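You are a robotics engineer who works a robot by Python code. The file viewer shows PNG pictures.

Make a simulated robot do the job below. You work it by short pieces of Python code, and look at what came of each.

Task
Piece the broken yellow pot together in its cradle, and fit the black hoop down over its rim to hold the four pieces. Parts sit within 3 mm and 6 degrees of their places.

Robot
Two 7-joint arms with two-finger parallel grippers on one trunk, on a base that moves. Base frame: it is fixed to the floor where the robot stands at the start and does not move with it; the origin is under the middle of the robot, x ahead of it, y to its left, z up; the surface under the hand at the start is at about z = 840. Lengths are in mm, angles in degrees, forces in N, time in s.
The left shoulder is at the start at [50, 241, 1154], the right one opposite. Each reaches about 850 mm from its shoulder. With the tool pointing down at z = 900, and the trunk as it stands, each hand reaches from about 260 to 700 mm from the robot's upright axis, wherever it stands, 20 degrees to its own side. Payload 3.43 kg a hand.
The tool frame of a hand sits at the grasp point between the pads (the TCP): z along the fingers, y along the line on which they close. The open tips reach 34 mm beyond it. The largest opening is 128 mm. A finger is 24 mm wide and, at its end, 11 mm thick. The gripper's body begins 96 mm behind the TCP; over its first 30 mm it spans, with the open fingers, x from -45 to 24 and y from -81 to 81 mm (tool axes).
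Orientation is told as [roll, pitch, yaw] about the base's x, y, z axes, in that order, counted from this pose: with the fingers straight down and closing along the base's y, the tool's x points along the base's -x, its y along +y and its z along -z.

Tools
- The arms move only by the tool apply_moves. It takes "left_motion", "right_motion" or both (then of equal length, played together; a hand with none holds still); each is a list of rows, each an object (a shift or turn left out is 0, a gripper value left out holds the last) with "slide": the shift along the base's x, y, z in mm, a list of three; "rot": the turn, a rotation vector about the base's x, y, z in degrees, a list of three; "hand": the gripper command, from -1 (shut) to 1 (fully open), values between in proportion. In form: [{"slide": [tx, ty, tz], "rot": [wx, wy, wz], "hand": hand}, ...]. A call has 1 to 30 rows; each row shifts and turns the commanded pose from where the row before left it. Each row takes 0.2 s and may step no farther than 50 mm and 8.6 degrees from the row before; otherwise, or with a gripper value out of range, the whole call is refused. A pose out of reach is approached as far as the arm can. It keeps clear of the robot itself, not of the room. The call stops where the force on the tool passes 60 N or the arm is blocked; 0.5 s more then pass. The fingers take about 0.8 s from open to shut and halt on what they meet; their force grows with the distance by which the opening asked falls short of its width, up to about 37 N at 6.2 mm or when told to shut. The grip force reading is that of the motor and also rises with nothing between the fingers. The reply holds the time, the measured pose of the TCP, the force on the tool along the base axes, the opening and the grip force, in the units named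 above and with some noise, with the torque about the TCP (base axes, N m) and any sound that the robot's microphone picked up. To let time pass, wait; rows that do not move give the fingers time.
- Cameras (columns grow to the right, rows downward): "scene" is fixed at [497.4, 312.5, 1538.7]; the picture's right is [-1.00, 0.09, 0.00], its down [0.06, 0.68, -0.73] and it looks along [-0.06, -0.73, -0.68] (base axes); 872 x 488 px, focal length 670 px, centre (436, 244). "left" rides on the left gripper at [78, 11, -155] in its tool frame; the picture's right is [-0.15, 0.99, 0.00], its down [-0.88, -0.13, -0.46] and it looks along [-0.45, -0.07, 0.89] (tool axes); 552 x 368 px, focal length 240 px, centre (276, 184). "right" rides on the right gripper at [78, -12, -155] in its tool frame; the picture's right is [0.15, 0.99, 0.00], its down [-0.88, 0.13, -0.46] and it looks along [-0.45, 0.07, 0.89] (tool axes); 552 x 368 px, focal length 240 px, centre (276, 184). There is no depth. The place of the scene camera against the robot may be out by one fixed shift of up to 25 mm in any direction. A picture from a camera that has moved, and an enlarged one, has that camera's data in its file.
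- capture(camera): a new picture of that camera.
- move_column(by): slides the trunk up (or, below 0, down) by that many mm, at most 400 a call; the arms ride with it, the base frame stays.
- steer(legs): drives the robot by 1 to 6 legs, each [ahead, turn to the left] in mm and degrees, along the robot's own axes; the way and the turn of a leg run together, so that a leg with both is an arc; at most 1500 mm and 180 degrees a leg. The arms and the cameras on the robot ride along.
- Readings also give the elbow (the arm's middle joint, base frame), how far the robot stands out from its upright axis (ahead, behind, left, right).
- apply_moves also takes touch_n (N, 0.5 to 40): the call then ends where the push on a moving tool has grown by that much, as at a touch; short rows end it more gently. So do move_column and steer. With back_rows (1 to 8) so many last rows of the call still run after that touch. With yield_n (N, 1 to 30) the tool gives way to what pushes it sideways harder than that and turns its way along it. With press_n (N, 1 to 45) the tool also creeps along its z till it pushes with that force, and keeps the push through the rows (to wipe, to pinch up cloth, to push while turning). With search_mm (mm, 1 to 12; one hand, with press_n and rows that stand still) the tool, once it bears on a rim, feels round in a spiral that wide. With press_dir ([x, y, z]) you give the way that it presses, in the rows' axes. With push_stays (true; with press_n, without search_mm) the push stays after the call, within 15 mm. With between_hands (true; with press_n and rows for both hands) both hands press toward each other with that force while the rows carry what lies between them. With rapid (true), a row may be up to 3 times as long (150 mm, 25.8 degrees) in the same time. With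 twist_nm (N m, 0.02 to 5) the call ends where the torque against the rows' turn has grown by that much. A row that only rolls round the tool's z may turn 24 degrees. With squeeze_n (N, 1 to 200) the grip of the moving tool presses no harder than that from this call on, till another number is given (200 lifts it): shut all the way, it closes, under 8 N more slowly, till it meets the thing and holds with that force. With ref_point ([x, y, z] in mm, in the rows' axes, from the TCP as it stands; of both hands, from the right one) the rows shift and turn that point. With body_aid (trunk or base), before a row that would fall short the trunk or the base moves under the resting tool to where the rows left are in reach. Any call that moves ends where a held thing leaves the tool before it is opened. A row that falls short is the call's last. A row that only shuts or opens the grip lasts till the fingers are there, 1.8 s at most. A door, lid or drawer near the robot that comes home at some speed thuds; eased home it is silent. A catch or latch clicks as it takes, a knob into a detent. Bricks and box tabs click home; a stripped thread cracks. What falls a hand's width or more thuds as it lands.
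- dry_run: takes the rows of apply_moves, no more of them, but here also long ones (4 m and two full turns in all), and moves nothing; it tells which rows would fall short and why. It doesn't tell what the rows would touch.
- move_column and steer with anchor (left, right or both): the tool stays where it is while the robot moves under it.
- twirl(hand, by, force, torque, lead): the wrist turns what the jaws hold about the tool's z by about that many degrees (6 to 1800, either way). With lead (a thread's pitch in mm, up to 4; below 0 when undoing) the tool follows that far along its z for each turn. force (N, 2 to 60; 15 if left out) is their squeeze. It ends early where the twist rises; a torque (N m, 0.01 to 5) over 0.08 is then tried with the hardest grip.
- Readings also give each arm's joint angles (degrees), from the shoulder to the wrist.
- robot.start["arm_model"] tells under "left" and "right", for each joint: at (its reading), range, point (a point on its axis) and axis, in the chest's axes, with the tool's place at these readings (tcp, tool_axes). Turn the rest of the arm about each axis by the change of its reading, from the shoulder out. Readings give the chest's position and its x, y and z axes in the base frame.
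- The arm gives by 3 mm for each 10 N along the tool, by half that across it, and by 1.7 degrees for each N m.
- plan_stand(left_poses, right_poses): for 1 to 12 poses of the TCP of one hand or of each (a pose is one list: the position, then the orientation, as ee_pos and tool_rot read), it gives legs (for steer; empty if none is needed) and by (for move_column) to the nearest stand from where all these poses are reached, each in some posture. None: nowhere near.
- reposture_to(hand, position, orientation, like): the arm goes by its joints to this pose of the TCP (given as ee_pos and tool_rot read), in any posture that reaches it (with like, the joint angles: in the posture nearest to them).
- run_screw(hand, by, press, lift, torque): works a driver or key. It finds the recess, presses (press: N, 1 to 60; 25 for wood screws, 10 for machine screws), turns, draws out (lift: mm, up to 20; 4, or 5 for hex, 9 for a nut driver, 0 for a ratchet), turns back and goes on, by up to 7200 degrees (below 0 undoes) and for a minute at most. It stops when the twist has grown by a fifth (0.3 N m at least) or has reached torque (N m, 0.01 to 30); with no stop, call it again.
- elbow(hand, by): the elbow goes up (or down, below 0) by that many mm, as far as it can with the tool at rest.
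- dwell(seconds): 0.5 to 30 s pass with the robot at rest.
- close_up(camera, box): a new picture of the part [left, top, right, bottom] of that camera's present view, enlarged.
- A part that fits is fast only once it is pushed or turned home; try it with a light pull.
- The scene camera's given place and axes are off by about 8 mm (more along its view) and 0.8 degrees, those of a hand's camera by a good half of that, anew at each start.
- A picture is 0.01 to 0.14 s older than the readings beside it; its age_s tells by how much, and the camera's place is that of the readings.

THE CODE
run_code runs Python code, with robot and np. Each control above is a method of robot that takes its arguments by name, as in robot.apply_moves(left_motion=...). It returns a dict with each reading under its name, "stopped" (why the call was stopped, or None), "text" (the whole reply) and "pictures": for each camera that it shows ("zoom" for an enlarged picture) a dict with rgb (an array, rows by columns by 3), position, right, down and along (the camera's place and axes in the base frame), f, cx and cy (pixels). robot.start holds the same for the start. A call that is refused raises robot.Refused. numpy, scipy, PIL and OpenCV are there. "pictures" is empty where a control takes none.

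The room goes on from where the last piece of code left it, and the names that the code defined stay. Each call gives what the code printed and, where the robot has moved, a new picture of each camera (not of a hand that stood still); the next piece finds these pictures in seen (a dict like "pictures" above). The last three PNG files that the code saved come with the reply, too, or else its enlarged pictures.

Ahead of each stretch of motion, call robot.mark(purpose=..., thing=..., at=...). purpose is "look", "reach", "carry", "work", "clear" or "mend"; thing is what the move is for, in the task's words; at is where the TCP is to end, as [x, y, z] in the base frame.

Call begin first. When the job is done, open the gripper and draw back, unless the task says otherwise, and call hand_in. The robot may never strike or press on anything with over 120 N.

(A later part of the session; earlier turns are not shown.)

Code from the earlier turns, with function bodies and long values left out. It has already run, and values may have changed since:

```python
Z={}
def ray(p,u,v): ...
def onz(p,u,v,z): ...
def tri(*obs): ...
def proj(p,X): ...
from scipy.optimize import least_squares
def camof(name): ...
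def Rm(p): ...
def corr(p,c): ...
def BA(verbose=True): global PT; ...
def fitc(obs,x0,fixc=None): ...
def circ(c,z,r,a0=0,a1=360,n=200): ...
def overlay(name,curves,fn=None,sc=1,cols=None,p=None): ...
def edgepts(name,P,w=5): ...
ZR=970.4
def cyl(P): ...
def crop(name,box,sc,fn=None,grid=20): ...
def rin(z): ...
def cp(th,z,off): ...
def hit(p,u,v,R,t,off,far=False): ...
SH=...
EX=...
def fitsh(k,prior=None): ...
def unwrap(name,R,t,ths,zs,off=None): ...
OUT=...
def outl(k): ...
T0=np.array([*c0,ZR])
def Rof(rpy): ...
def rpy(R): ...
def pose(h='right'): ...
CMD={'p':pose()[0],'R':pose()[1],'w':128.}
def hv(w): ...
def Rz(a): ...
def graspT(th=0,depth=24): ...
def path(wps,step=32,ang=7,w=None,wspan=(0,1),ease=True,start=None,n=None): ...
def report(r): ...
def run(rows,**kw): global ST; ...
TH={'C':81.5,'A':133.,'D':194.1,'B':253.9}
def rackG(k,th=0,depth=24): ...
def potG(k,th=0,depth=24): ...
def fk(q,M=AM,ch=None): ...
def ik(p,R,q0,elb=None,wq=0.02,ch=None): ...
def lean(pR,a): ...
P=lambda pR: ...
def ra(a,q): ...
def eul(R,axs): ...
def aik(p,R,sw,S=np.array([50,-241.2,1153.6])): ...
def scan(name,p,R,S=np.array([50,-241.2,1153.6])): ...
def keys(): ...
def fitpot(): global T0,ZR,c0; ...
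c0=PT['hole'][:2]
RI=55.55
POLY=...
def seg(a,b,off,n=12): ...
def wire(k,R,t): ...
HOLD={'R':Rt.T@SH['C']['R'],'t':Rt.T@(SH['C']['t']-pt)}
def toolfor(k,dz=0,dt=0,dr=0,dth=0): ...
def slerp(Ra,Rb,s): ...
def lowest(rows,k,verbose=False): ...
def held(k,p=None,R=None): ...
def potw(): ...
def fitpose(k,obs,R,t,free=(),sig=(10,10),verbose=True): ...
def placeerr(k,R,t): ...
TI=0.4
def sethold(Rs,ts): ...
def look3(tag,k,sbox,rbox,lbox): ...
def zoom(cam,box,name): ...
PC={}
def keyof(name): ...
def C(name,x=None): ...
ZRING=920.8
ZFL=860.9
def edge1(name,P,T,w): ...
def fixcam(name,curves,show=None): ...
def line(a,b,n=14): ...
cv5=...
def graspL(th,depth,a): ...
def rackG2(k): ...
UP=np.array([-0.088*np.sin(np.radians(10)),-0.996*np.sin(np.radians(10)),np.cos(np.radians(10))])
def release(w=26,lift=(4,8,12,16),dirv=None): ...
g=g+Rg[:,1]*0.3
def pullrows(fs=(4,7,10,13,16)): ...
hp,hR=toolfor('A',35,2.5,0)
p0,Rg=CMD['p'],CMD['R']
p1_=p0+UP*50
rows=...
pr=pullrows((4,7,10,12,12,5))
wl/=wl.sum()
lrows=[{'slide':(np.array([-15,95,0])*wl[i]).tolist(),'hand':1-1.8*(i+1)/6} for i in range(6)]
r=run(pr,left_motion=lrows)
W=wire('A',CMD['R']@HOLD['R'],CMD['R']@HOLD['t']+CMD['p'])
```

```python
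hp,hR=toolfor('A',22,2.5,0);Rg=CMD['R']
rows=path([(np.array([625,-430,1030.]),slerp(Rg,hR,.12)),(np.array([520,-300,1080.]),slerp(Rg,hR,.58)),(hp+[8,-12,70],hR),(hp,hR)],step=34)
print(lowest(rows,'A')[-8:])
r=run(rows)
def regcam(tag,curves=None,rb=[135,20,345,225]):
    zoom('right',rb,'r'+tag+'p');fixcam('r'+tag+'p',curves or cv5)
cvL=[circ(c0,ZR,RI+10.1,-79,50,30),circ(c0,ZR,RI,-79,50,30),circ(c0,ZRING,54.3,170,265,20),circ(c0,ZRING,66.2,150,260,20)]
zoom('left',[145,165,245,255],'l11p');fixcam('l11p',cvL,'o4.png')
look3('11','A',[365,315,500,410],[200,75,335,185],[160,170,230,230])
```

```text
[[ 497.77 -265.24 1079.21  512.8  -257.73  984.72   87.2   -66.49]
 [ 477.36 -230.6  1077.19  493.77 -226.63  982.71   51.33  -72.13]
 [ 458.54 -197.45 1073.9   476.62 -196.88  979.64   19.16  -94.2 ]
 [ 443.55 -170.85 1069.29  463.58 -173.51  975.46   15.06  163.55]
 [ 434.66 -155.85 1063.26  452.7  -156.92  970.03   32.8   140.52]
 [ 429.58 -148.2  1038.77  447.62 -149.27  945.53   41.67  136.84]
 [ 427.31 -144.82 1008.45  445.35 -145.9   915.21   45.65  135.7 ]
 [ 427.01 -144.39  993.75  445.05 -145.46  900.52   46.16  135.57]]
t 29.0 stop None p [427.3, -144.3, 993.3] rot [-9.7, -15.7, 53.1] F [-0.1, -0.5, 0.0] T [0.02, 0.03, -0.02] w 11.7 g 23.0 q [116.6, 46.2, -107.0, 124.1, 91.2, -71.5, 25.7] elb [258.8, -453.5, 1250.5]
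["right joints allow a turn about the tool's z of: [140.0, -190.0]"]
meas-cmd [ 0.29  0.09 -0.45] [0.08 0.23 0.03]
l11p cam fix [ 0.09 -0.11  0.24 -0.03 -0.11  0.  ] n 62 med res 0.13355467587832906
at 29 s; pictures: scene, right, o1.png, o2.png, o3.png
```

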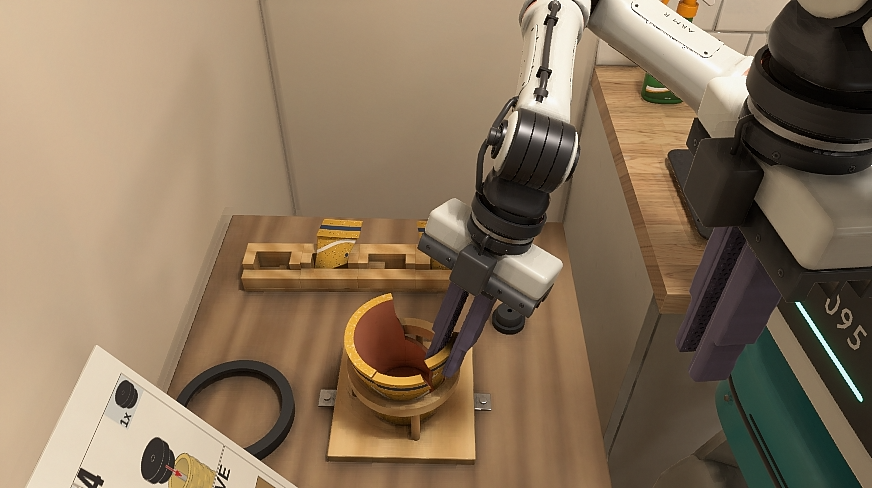

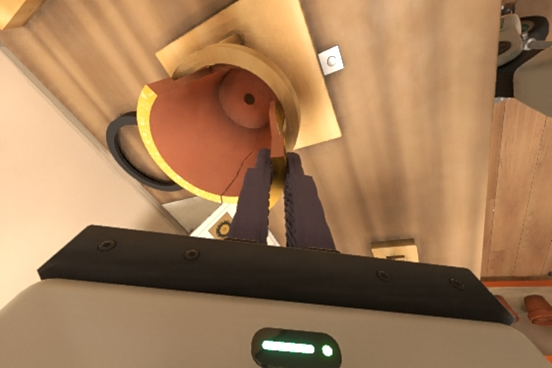

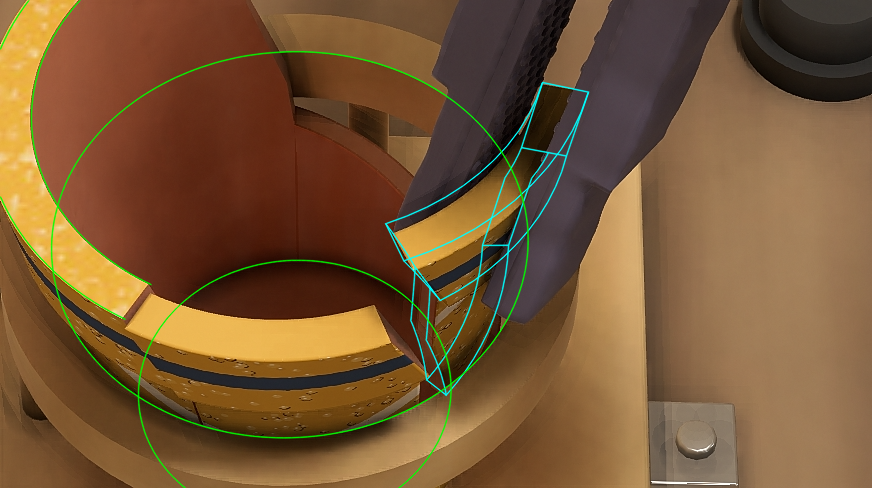

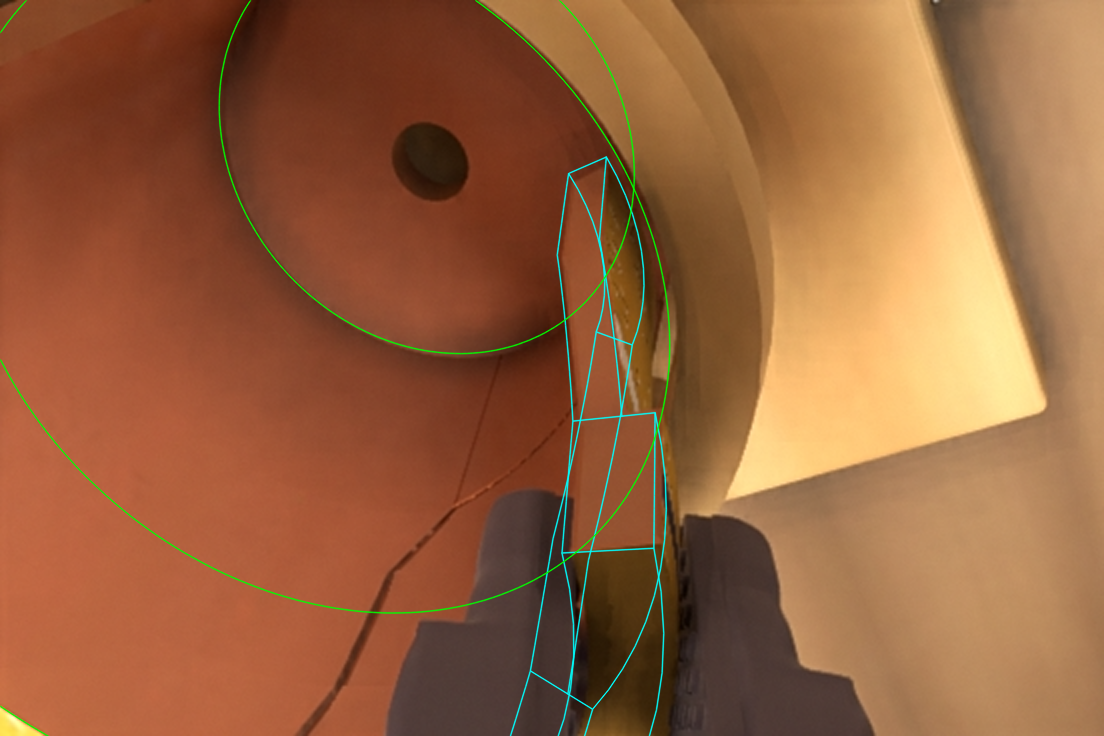

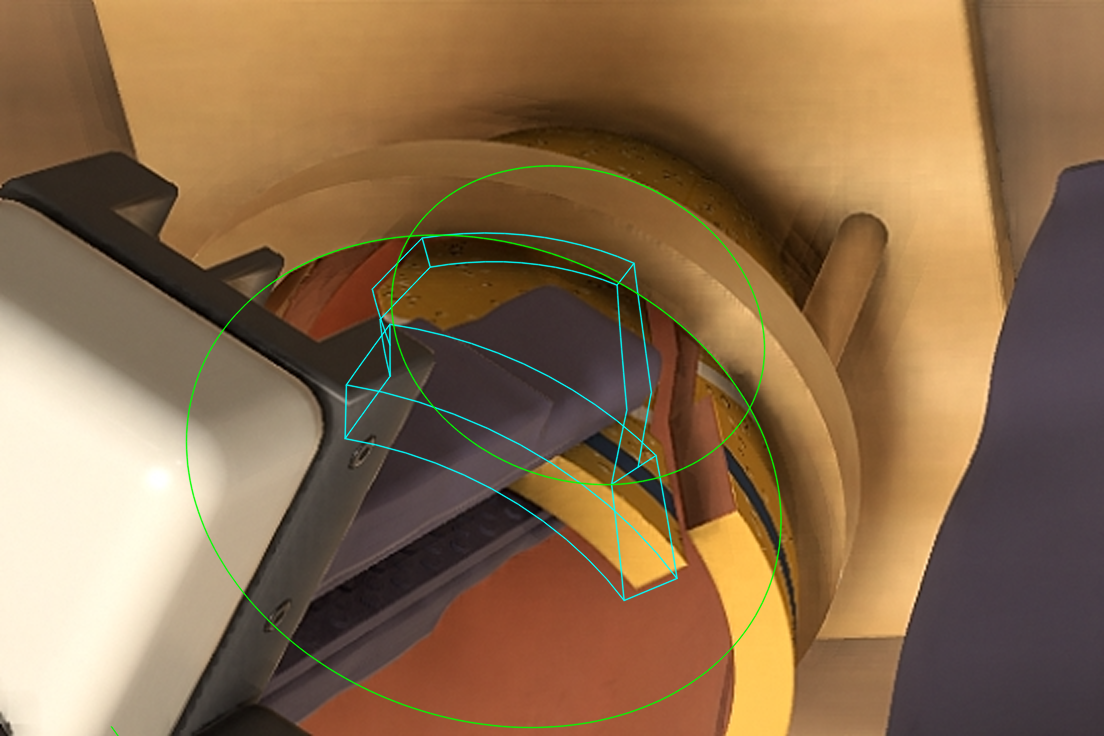

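```python
zoom('right',[125,30,345,215],'r11p')
cv11=[circ(c0,ZR,RI+10.1,-79,54,40),circ(c0,ZR,RI,-79,54,40),circ(c0,ZRING,54.3,175,262,24),circ(c0,ZRING,66.2,165,262,24),circ(c0,ZFL,37.5,290,430,24),circ(c0,ZFL,6.9,0,360,16)]
fixcam('r11p',cv11)
zoom('right',[245,95,315,170],'r11b')
crop('s11',(340,60,620,400),2.4,'o1.png');crop('r11b',(160,0,400,368),2.4,'o2.png');crop('l11',(160,100,420,330),3,'o3.png')
```

```text
r11p cam fix [ 1.01 -0.58 -0.86 -0.04  0.02 -0.  ] n 160 med res 0.11689165708124943
at 29 s; pictures: o1.png, o2.png, o3.png
```

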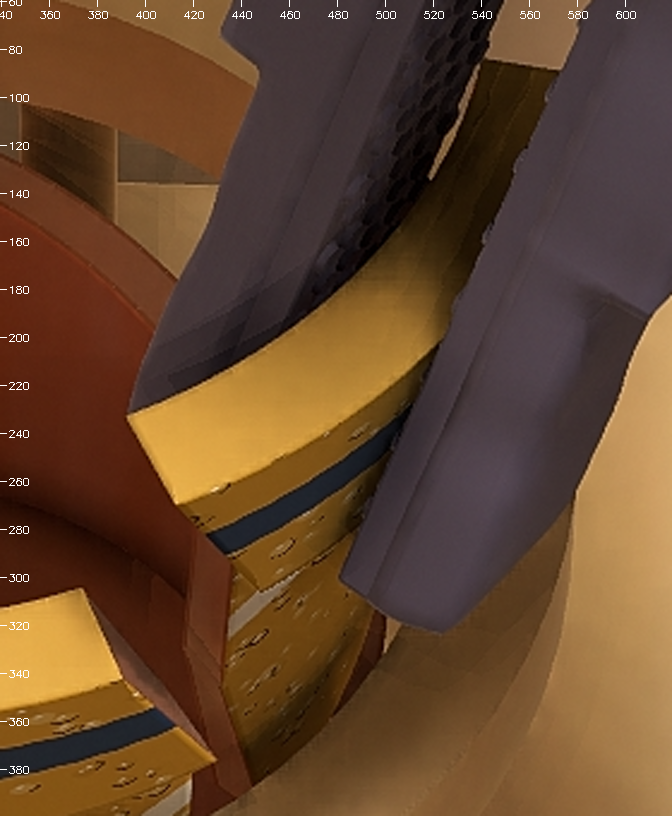

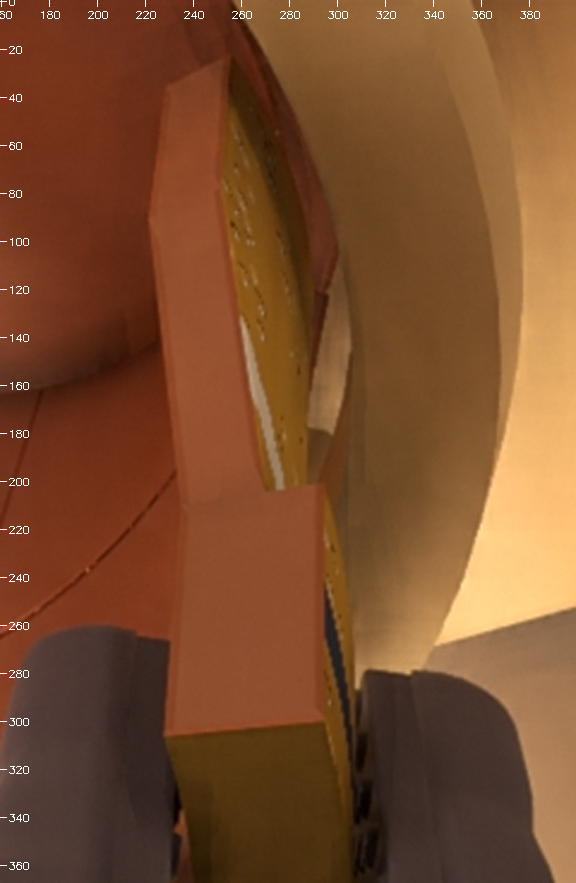

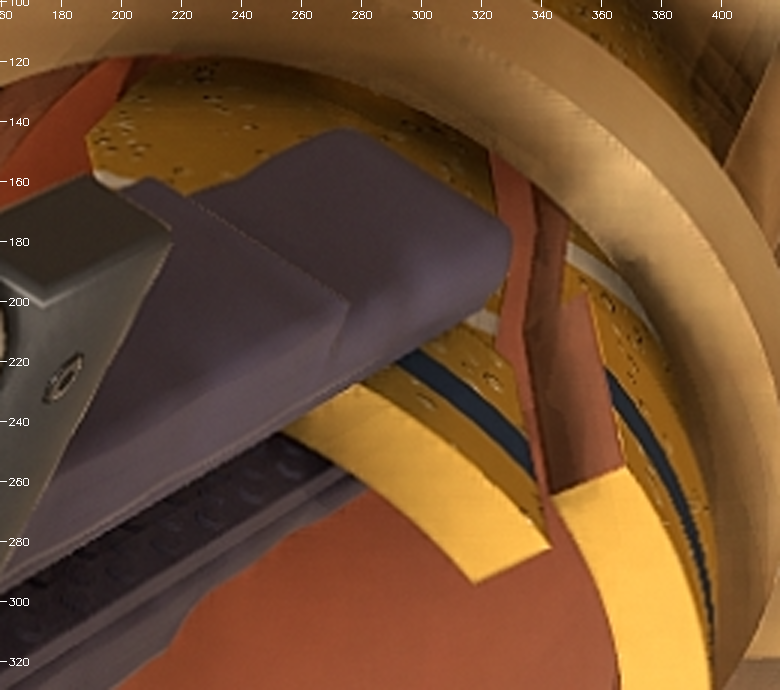

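```python
ob=[('r11b',295,300,'R',0,10),('r11b',228,306,'R',0,TI),('r11b',294,201,'R',1,10),('r11b',256,23,'R',3,6),('r11b',229,36,'R',3,TI),('r11b',221,91,'R',2,TI),('r11b',251,80,'R',2,6),
('s11',393,232,'L',0,TI),('s11',413,269,'L',0,10),('s11',447,306,'L',1,10),('s11',540,84,'R',0,TI),('s11',431,344,'L',2,6),('s11',417,327,'L',2,TI),
('l11',343,282,'L',0,10),('l11',318,294,'L',0,TI),('l11',188,145,'R',2,6)]
Rs,ts=fitpose('A',ob,CMD['R']@HOLD['R'],CMD['R']@HOLD['t']+CMD['p'],free=[('R',2),('R',3),('L',2)]);placeerr('A',Rs,ts);print(POLY['A'])
obC=[('s11',390,342,'R',0,10),('s11',374,305,'R',0,TI),('s11',429,376,'R',1,10),('s11',125,329,'L',0,10),('s11',152,293,'L',0,TI),('l11',368,255,'R',0,10),('l11',343,265,'R',0,TI),('l11',355,197,'R',1,10)]
RC,tC=fitpose('C',obC,Rz(TH['C']),T0,sig=(2,1.5));placeerr('C',RC,tC)
```

```text
d [-0.66  0.45 -1.   -0.03  0.05  2.92 -0.28 -0.21 -0.42  1.26  0.18  0.67] res mm [[-0.3, 0.1], [0.1, 0.1], [-0.2, 0.2], [-0.2, 0.1], [0.2, -0.1], [0.2, 0.1], [-0.1, -0.1], [0.0, 0.3], [-0.1, -0.1], [-0.1, 0.1], [0.3, 0.2], [0.2, 0.0], [-0.2, -0.0], [-0.5, -0.1], [-0.3, -0.2], [0.0, 0.1]]
rot err (radial,tang,z) [ 0.05 -0.01  2.92]
   mid r,t,z [ 0.49  2.44 21.  ]
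   L0 r,t,z [ 0.53  3.01 20.98]
   L3 r,t,z [ 0.51  2.06 21.  ]
   R0 r,t,z [ 0.31  2.52 21.02]
   R3 r,t,z [ 0.24  1.84 21.03]
{'L': [(-26.6, 0), (-16.9, -25.2), (np.float64(-14.62019875874543), np.float64(-49.832999258867794)), (-0.9, -89.7)], 'R': [(26.6, 0), (28.3, -25.2), (np.float64(40.32174386650789), np.float64(-50.0144833416373)), (np.float64(41.882587363158734), np.float64(-75.34039364637057))]}
d [ 0.38  0.85 -0.79 -0.93  0.51 -0.23] res mm [[0.2, -0.1], [0.1, 0.1], [-0.0, -0.0], [0.1, -0.2], [-0.5, 0.2], [-0.1, 0.0], [0.0, 0.1], [0.1, -0.1]]
rot err (radial,tang,z) [ 0.37  1.   -0.23]
   mid r,t,z [ 0.64 -0.13 -0.71]
   L0 r,t,z [ 1.29  0.16 -0.89]
   L3 r,t,z [ 0.18  0.07 -0.65]
   R0 r,t,z [ 1.13 -0.96 -0.58]
   R3 r,t,z [ 0.16  0.25 -0.06]
at 29 s; pictures: none, as the robot has not moved
```

```python
sethold(Rs,ts)
a=toolfor('A',12,1.3,0);b=toolfor('A',4,.5,0);c=toolfor('A',-2.3,0,0)
rows=path([a,b],n=4,ease=False)+path([c],n=5,ease=False,start=b)
print('goal',toolfor('A')[0])
r=run(rows,touch_n=4)
zoom('right',[120,30,345,225],'r12p');fixcam('r12p',cv11)
zoom('scene',[365,315,500,410],'s12');zoom('right',[245,95,315,170],'r12b');zoom('left',[160,170,230,230],'l12')
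crop('s12',(330,140,610,440),2.4,'o1.png');crop('r12b',(160,0,400,368),2.4,'o2.png');crop('l12',(160,80,420,310),3,'o3.png')
```

```text
goal [ 428.95 -142.41  972.74]
t 31.7 stop stopped in row 9 (right hand): the force on the tool changed by as much as was asked; the commanded pose now lies on the row's line, as far along as the tool got p [429.0, -143.3, 971.4] rot [-9.8, -15.9, 50.2] F [0.7, -0.5, 0.8] T [0.04, -0.03, 0.01] w 11.7 g 22.0 q [114.1, 45.1, -108.5, 124.6, 86.8, -70.4, 31.0] elb [264.7, -448.4, 1242.8]
["right joints allow a turn about the tool's z of: [140.0, -200.0]", "stopped in row 9 (right hand): the force on the tool changed by as much as was asked; the commanded pose now lies on the row's line, as far along as the tool got"]
meas-cmd [ 0.05 -0.89  0.96] [0.15 0.07 0.03]
r12p cam fix [ 0.96  0.52 -1.21 -0.   -0.07  0.01] n 161 med res 0.14060239271021618
at 32 s; pictures: scene, right, o1.png, o2.png, o3.png
```

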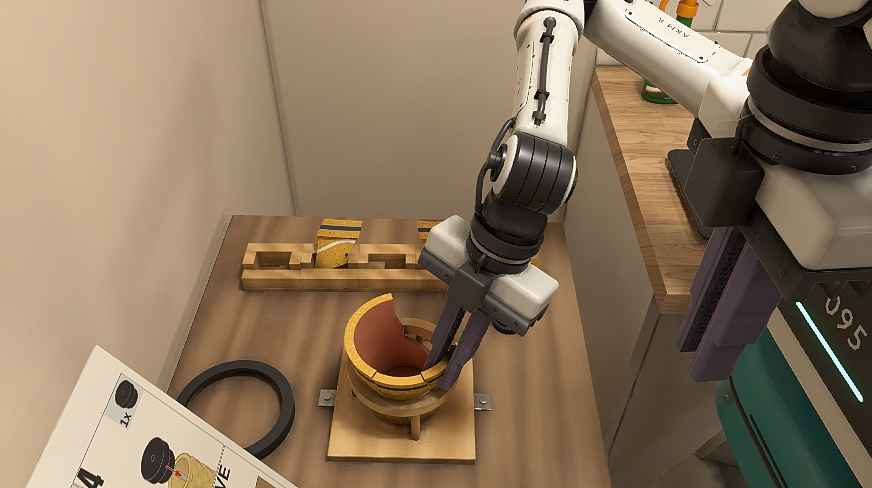

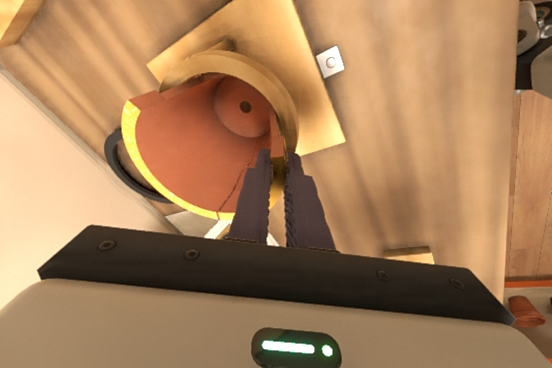

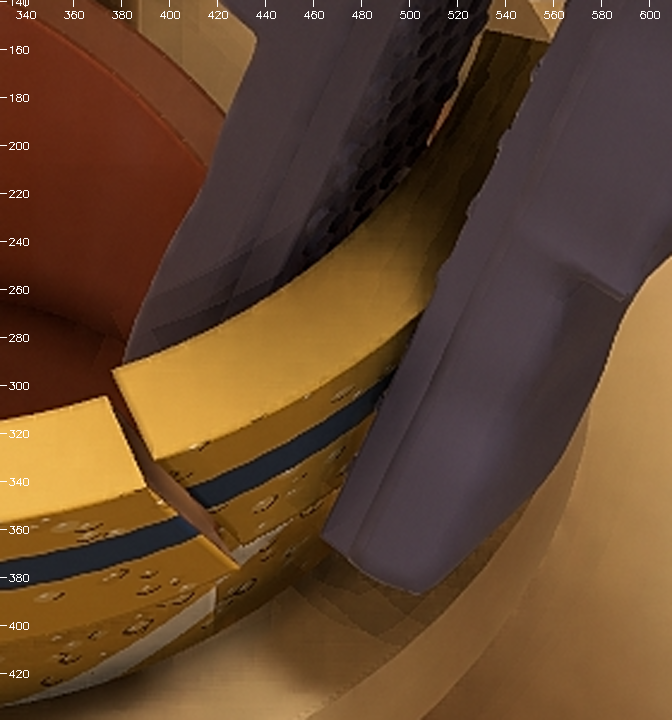

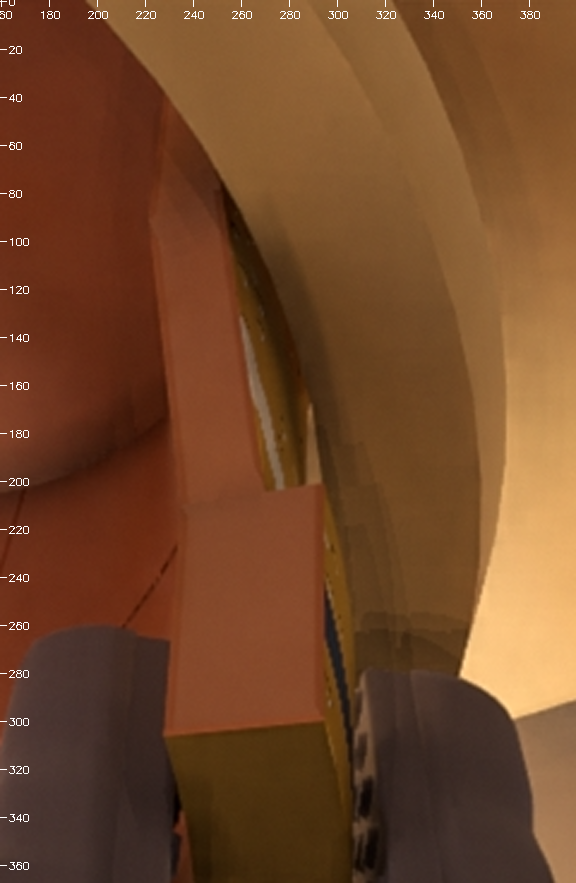

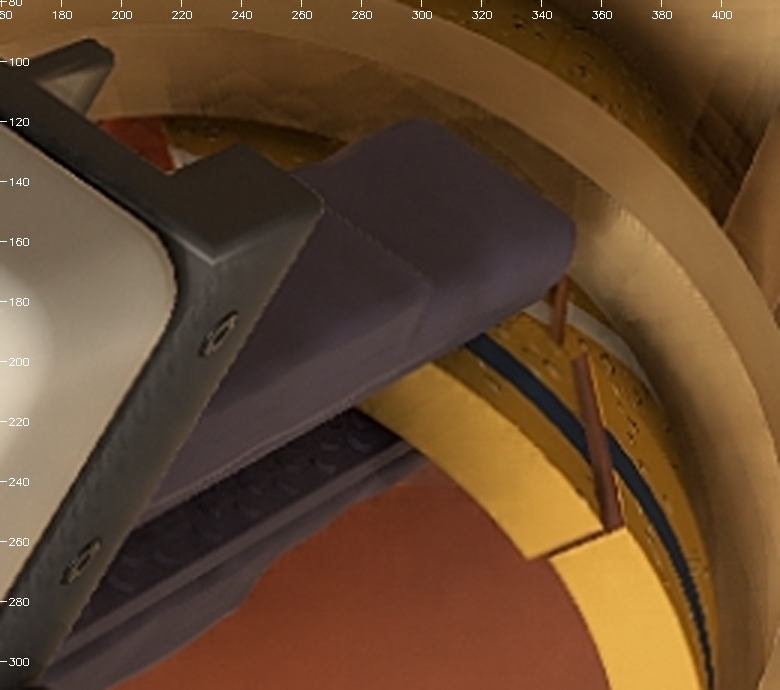

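```python
ob=[('r12b',295,300,'R',0,10),('r12b',228,306,'R',0,TI),('r12b',294,201,'R',1,10),('r12b',221,91,'R',2,TI),('r12b',251,80,'R',2,6),
('s12',376,294,'L',0,TI),('s12',394,332,'L',0,10),('s12',532,152,'R',0,TI),('l12',362,257,'L',0,10),('l12',335,266,'L',0,TI)]
Rs,ts=fitpose('A',ob,CMD['R']@HOLD['R'],CMD['R']@HOLD['t']+CMD['p'],sig=(5,.5));placeerr('A',Rs,ts)
```

```text
d [ 0.43  0.01  1.02 -0.25 -0.17  0.18] res mm [[-0.3, 0.0], [0.2, 0.0], [-0.1, 0.1], [0.3, -0.0], [-0.0, -0.2], [0.2, 0.4], [0.0, -0.1], [-0.1, 0.3], [-0.9, 0.0], [0.1, 0.5]]
rot err (radial,tang,z) [-0.    0.14  0.21]
   mid r,t,z [-0.92  0.21 -0.31]
   L0 r,t,z [-0.75 -0.13 -0.31]
   L3 r,t,z [-1.04  0.16 -0.29]
   R0 r,t,z [-0.72  0.61 -0.32]
   R3 r,t,z [-0.73  0.86 -0.27]
at 32 s; pictures: none, as the robot has not moved
```

```python
def rad(th): return np.array([np.cos(np.radians(th)),np.sin(np.radians(th)),0])
r=run([{'slide':(rad(140)*1.2).tolist()},{'slide':[0,0,0]}])
robot.mark(purpose='clear',thing='second piece of the yellow pot',at=(CMD['p']-CMD['R'][:,2]*50).round().tolist())
r=release(27,(4,9,16,21))
zoom('scene',[335,285,475,435],'s13');zoom('scene',[365,315,500,410],'s13b');zoom('left',[160,170,230,230],'l13')
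g,Rg=rackG2('B');pre=g-Rg[:,2]*55;Rc=CMD['R']
rows=path([(np.array([440,-215,1040.]),slerp(Rc,Rg,.25)),(np.array([505,-390,1020.]),slerp(Rc,Rg,.85)),(pre,Rg)],w=38,wspan=(.3,.7),step=36)
print(g,rpy(Rg),len(rows),robot.dry_run(right_motion=rows+path([(g,Rg),(g+UP*50,Rg)],start=(pre,Rg),n=6))['text'])
```

```text
t 32.3 stop None p [429.0, -141.6, 971.5] rot [-9.8, -15.9, 50.2] F [0.2, -0.4, -0.1] T [-0.01, -0.04, -0.03] w 11.7 g 21.9 q [114.2, 45.0, -108.5, 124.8, 86.7, -70.5, 31.4] elb [265.4, -446.7, 1246.0]
["right joints allow a turn about the tool's z of: [140.0, -200.0]"]
meas-cmd [0.92 0.93 0.1 ] [0. 0. 0.]
t 34.2 stop None p [413.9, -146.9, 1019.3] rot [-9.8, -15.9, 50.2] F [0.7, -0.3, 0.2] T [0.0, 0.0, -0.02] w 26.4 g 0.1 q [119.1, 47.1, -103.7, 126.0, 94.3, -75.7, 29.6] elb [248.3, -454.8, 1261.1]
["right joints allow a turn about the tool's z of: [140.0, -200.0]"]
meas-cmd [1.   0.55 0.51] [0. 0. 0.]
[ 554.03 -429.52  932.38] [28.26 -7.3  -0.11] 12 every row is in reach
at 34 s; pictures: scene, right, s13.png, s13b.png, l13.png
```

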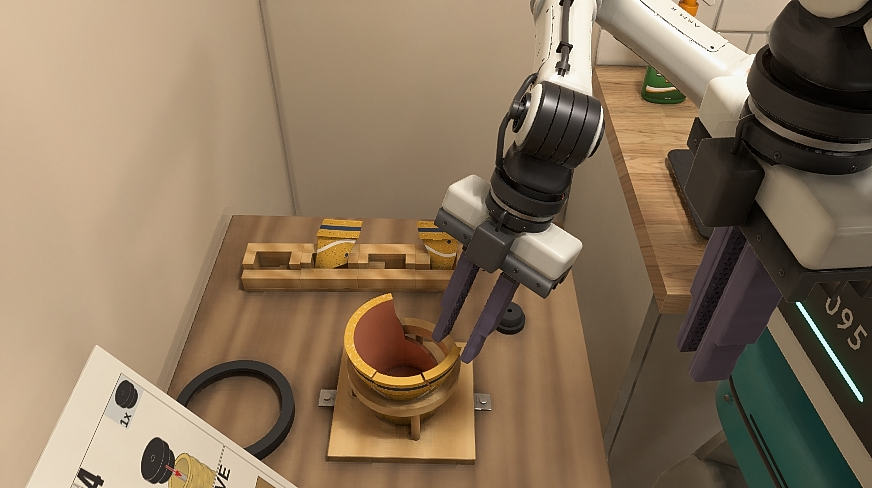

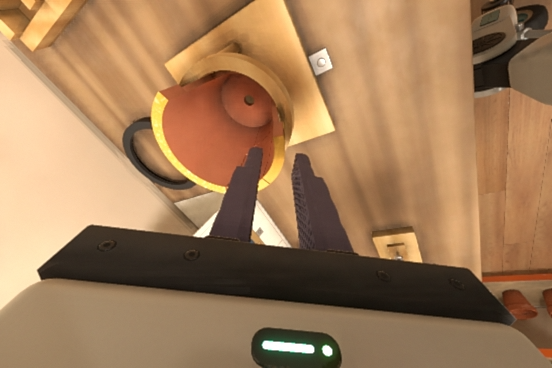

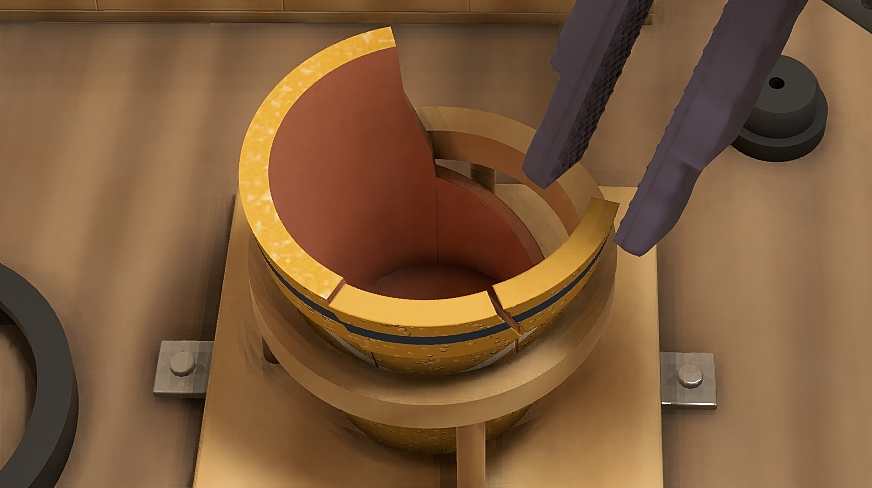

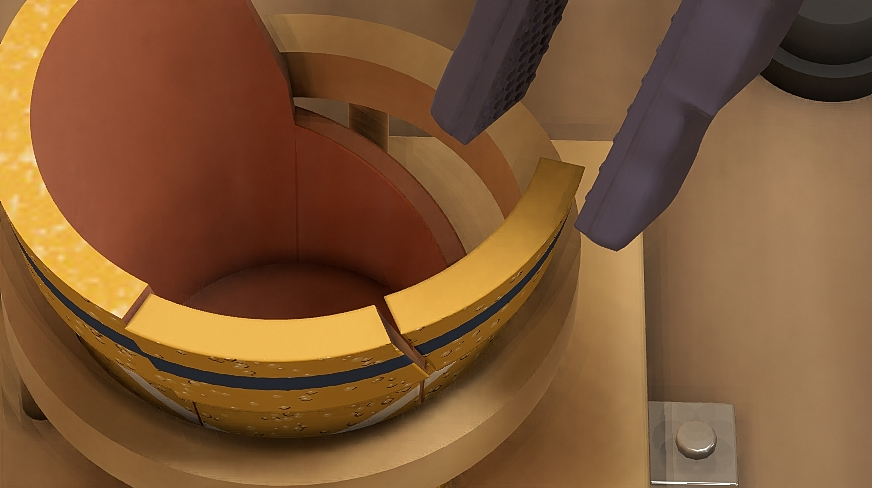

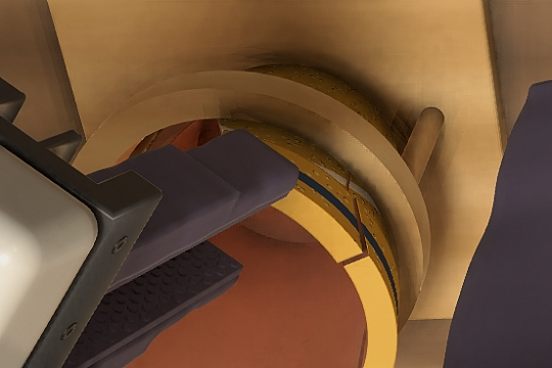

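```python
robot.mark(purpose='reach',thing='third piece of the yellow pot',at=g.round().tolist())
r=run(rows)
zoom('right',[225,95,335,195],'r14');zoom('scene',[365,315,500,410],'s14');zoom('left',[160,170,230,250],'l14')
overlay('r14',wire('B',SH['B']['R'],SH['B']['t']),'o1.png',sc=2);crop('r14',(120,0,440,368),2.5,'o2.png')
crop('l14',(100,40,460,368),2.5,'o3.png')
```

```text
t 37.0 stop None p [547.6, -453.6, 982.2] rot [28.4, -7.0, 0.1] F [0.9, 1.2, -1.1] T [-0.02, 0.03, 0.0] w 38.2 g 0.0 q [101.6, 57.0, -105.6, 47.2, 127.7, -89.1, -12.9] elb [231.4, -490.5, 1183.9]
["right joints allow a turn about the tool's z of: [190.0, -160.0]"]
meas-cmd [-0.23  1.95  1.77] [0.14 0.3  0.22]
at 37 s; pictures: scene, right, o1.png, o2.png, o3.png
```

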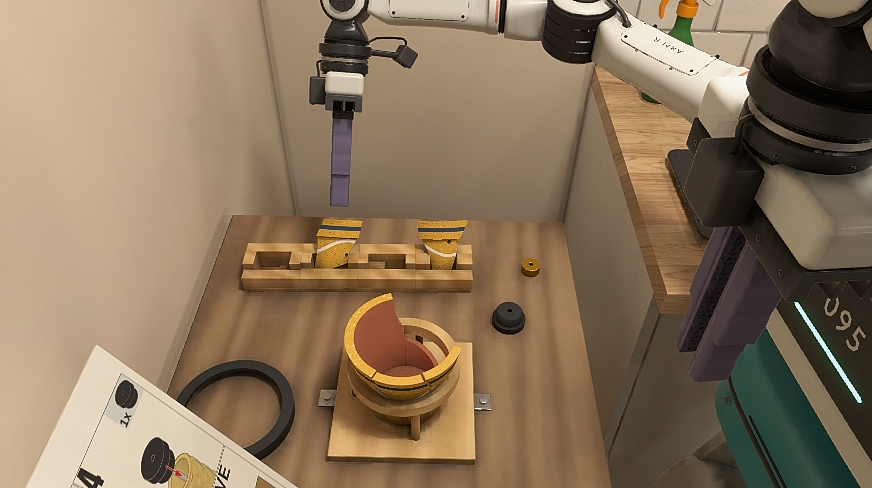

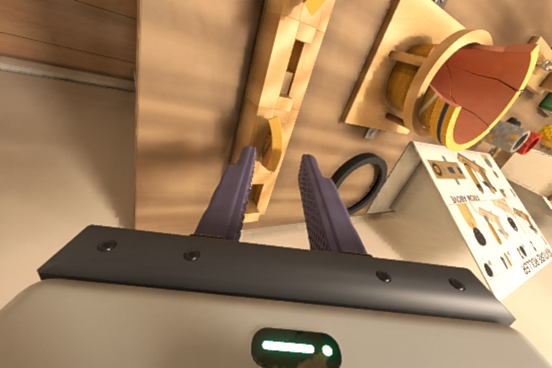

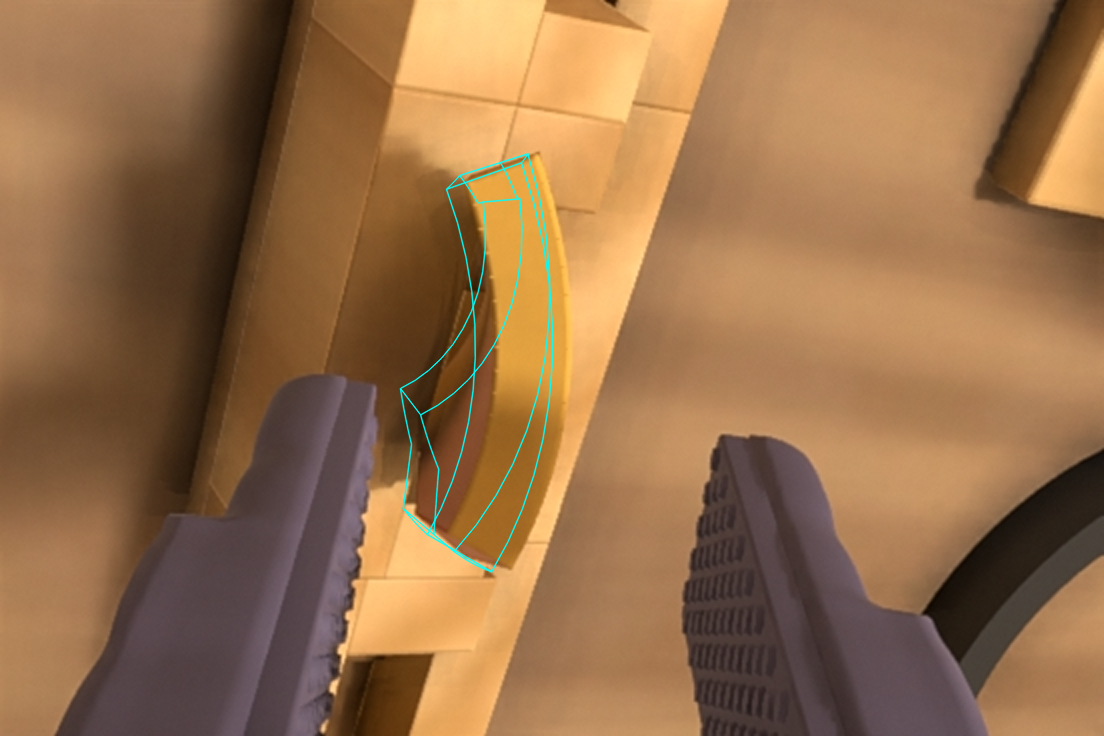

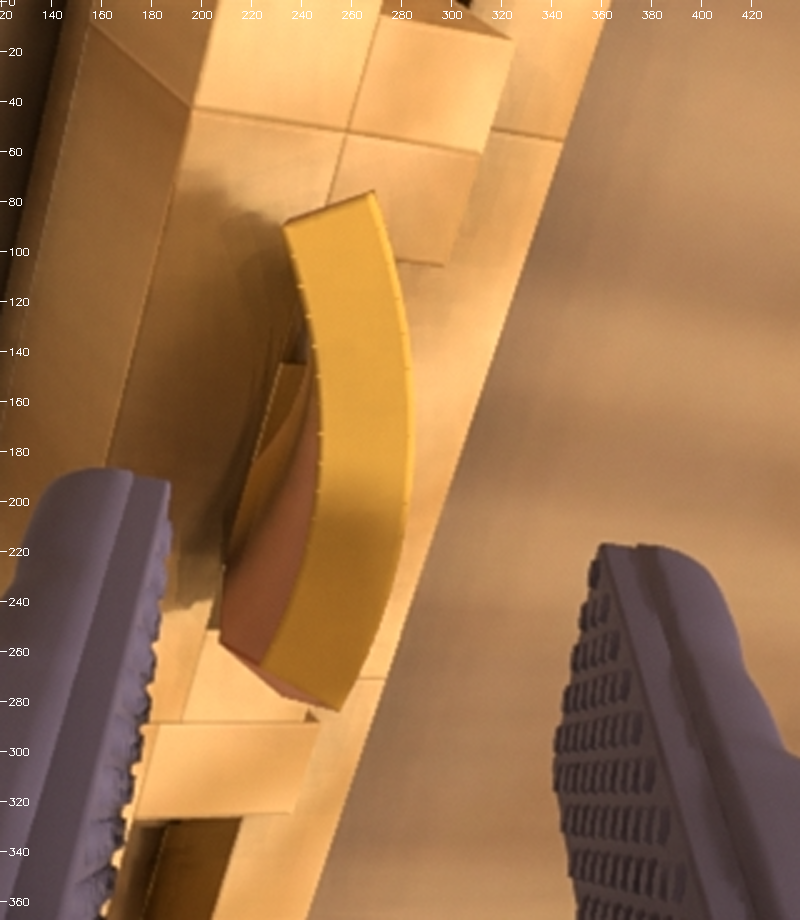

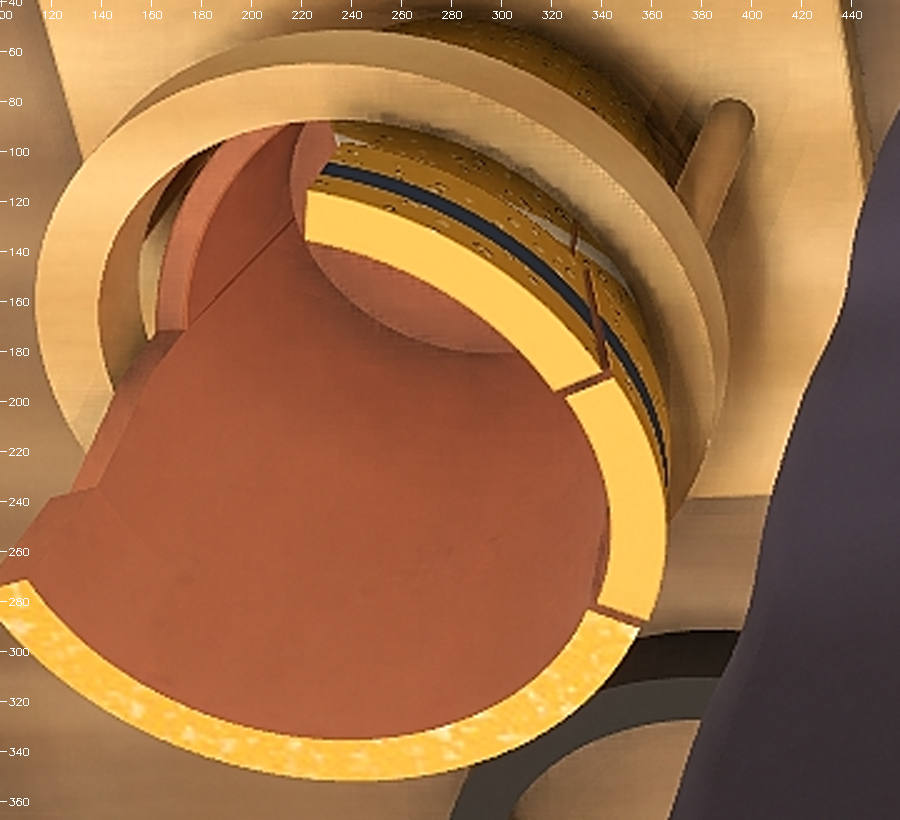

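```python
def fixpts(name,pts):
    f=lambda x:np.r_[np.concatenate([(proj(C(name,x),X)[0]-[u,v])*np.linalg.norm(X-Z[name]['position'])/Z[name]['f']/.3 for X,u,v in pts]),x[:3]/1.,x[3:]/.15]
    s=least_squares(f,np.zeros(6));PC[keyof(name)]=s.x;print(name,'fix',s.x,np.round(s.fun[:-6]*.3,1));return s.x
zoom('scene',[290,205,420,290],'s14r');crop('s14r',(150,60,560,440),2,'o1.png')
J1=tri((C('s_r1'),763,225),(C('r1_C'),229,196));J2=tri((C('s_r1'),748,425),(C('r1_C'),357,164));print(J1,J2)
fixpts('r14',[(J1[0],196,42),(J2[0],345,56)])
EX['B']+=[('r14',269,76,1,10),('r14',232,90,1,TI),('r14',255,285,0,10),('r14',223,267,0,TI),('r14',207,256,2,TI)]
fitsh('B');outl('B');g,Rg=rackG2('B');print(g,rpy(Rg))
obA=[('s13b',384,297,'L',0,TI),('s13b',402,335,'L',0,10),('s13b',540,156,'R',0,TI),('s13b',584,166,'R',0,10),('l14',341,187,'L',0,10),('l14',322,196,'L',0,TI),('l14',222,116,'R',0,10),('l14',221,136,'R',0,TI)]
RA,tA=fitpose('A',obA,Rz(TH['A']),T0,sig=(2,1.5));placeerr('A',RA,tA)
```

```text
(array([ 528.98, -427.9 ,  878.52]), [0.0, 0.0]) (array([ 534.25, -368.15,  866.52]), [0.0, 0.0])
r14 fix [-0.17 -1.   -0.86 -0.09  0.01  0.04] [ 0.   0.1 -0.1 -0.1]
B t [ 558.47 -474.79  892.75] mid [ 549.68 -426.98  928.85] axis [-0.1  -0.61  0.79] tilt 38.3 nrm [-0.15  0.79  0.6 ] th [-24.6  24.6 -36.9  22.5] [ -8.49 -14.53] cost 14.2
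B L [[-24.9, -0.7], [-36.9, -25.1], [-37.6, -26.4], [-39.9, -51.1], [-46.3, -74.4]]
B R [[23.7, -0.4], [22.5, -25.2], [21.7, -25.8], [11.0, -49.6], [11.6, -63.6], [-14.8, -72.3]]
[ 553.44 -429.09  932.67] [28.13 -7.25 -0.06]
d [-1.18 -0.05 -0.87 -0.5  -0.45 -0.1 ] res mm [[0.3, 0.6], [0.1, 0.2], [0.2, 0.4], [0.0, 0.3], [-0.6, 0.5], [-0.3, -0.0], [-0.1, 0.7], [-0.0, 0.2]]
rot err (radial,tang,z) [ 0.02  0.67 -0.1 ]
   mid r,t,z [ 0.6   0.9  -0.82]
   L0 r,t,z [ 0.51  1.26 -0.83]
   L3 r,t,z [ 0.    0.93 -0.72]
   R0 r,t,z [ 1.4   0.3  -0.82]
   R3 r,t,z [ 0.81  0.54 -0.6 ]
at 37 s; pictures: s14r.png, o1.png
```

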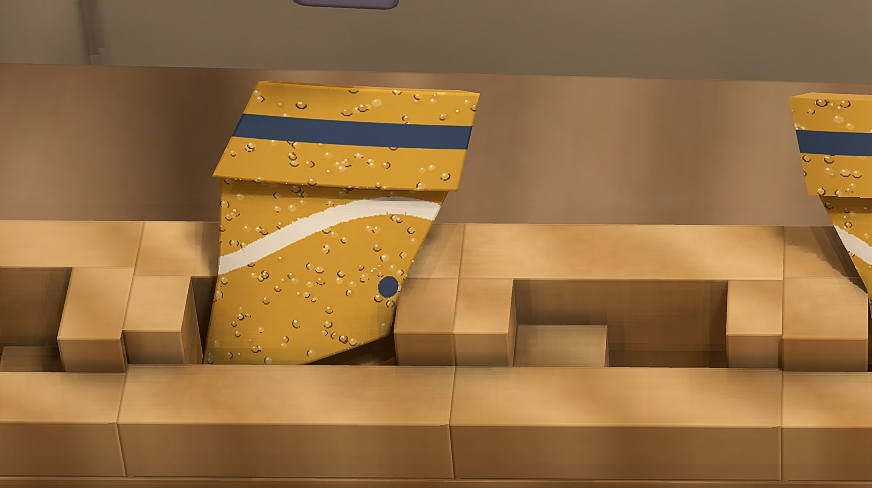

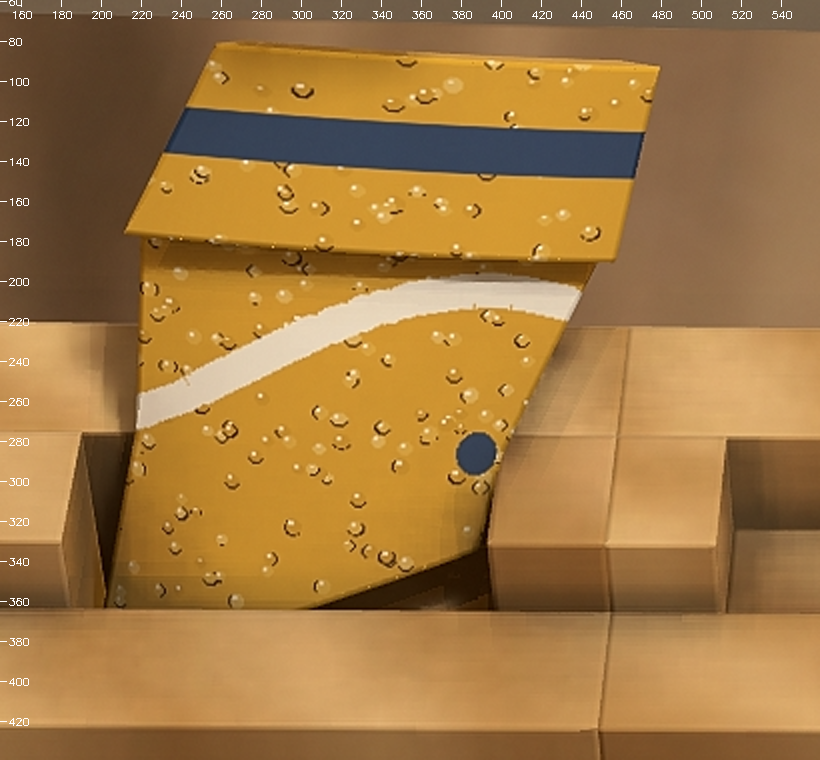

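```python
SH['B'].update(im='s14r',c=[(257,82),(479,93),(211,176),(457,190)])
EX['B']=[('r14',269,76,1,10),('r14',232,90,1,TI),('r14',255,285,0,10),('r14',223,267,0,TI),('r14',207,256,2,TI)]
OUT['B']=dict(L=[(257,82,10),(211,176,10),(220,180,6),(217,276,6),(202,363,6)],R=[(479,93,10),(457,190,10),(447,191,6),(400,283,6),(391,334,6),(303,364,6)])
fitsh('B');outl('B');g,Rg=rackG2('B');print(g,rpy(Rg))
bias=np.array([.3,.9,.7]);CMD['p']=CMD['p']+bias;print(CMD['p'],pose()[0]+PC[keyof('r14')][:3])
```

```text
B t [ 558.53 -474.82  893.28] mid [ 549.28 -426.44  928.5 ] axis [-0.12 -0.6   0.79] tilt 37.6 nrm [-0.15  0.8   0.58] th [-24.8  24.8 -36.9  22.8] [ -8.48 -14.56] cost 5.1
B L [[-25.0, -0.5], [-37.0, -25.3], [-37.1, -26.5], [-39.3, -51.3], [-46.7, -74.7]]
B R [[24.7, -0.2], [22.8, -25.1], [22.3, -25.9], [12.3, -49.8], [11.4, -63.2], [-13.4, -71.9]]
[ 552.97 -428.51  932.42] [27.27 -8.27 -0.16]
[ 548.13 -454.65  981.13] [ 547.43 -454.6   981.34]
at 37 s; pictures: none, as the robot has not moved
```

```python
POLY['B']={'L':[(-24.8,0),(-36.6,-25.2),(-38.9,-51),(-49,-88)],'R':[(24.8,0),(22.8,-25.2),(12.6,-49.5),(11.2,-63.6)]};TH['B']=254.1
g=g+Rg[:,1]*0.3
r=run(path([(g,Rg)],step=22,w=28,wspan=(0.3,1)))
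r=run([{'hand':-1},{'slide':[0,0,0]}],squeeze_n=28);CMD['w']=0
sethold(SH['B']['R'],SH['B']['t'])
if 9<r['right_width']<13 and np.linalg.norm(r['right_contact_force'])<8:
    robot.mark(purpose='carry',thing='third piece of the yellow pot',at=toolfor('B')[0].round().tolist())
    r=run(pullrows((4,7,10,12,12,5)))
zoom('scene',[275,170,405,280],'s15');zoom('right',[235,105,325,185],'r15')
W=wire('B',CMD['R']@HOLD['R'],CMD['R']@HOLD['t']+CMD['p'])
overlay('s15',W,'o1.png');overlay('r15',W,'o2.png',sc=2)
```

```text
t 38.4 stop None p [553.4, -427.9, 933.6] rot [27.4, -8.2, -0.1] F [-0.3, 1.0, 1.7] T [-0.02, 0.03, 0.03] w 28.0 g 0.0 q [96.5, 58.7, -105.7, 55.7, 127.1, -78.9, -10.3] elb [226.2, -494.0, 1170.5]
["right joints allow a turn about the tool's z of: [190.0, -160.0]"]
meas-cmd [0.45 0.34 1.05] [0.13 0.07 0.08]
t 39.7 stop None p [553.2, -427.5, 933.9] rot [26.8, -8.0, -0.4] F [0.4, -0.1, 1.2] T [-0.01, 0.06, -0.08] w 11.1 g 24.1 q [96.6, 58.7, -105.8, 56.0, 126.5, -78.7, -9.6] elb [226.2, -494.0, 1170.5]
["right joints allow a turn about the tool's z of: [190.0, -160.0]"]
meas-cmd [0.25 0.74 1.35] [-0.46  0.28 -0.3 ]
t 41.3 stop None p [552.0, -436.5, 982.0] rot [27.1, -8.0, -0.4] F [-0.2, 0.7, -0.6] T [-0.02, 0.01, -0.03] w 11.0 g 24.7 q [101.1, 58.7, -103.5, 54.0, 124.8, -85.3, -8.1] elb [224.1, -496.9, 1189.9]
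["right joints allow a turn about the tool's z of: [190.0, -160.0]"]
meas-cmd [-0.19  0.39  0.21] [-0.17  0.28 -0.26]
at 41 s; pictures: scene, right, r15.png, o1.png, o2.png
```

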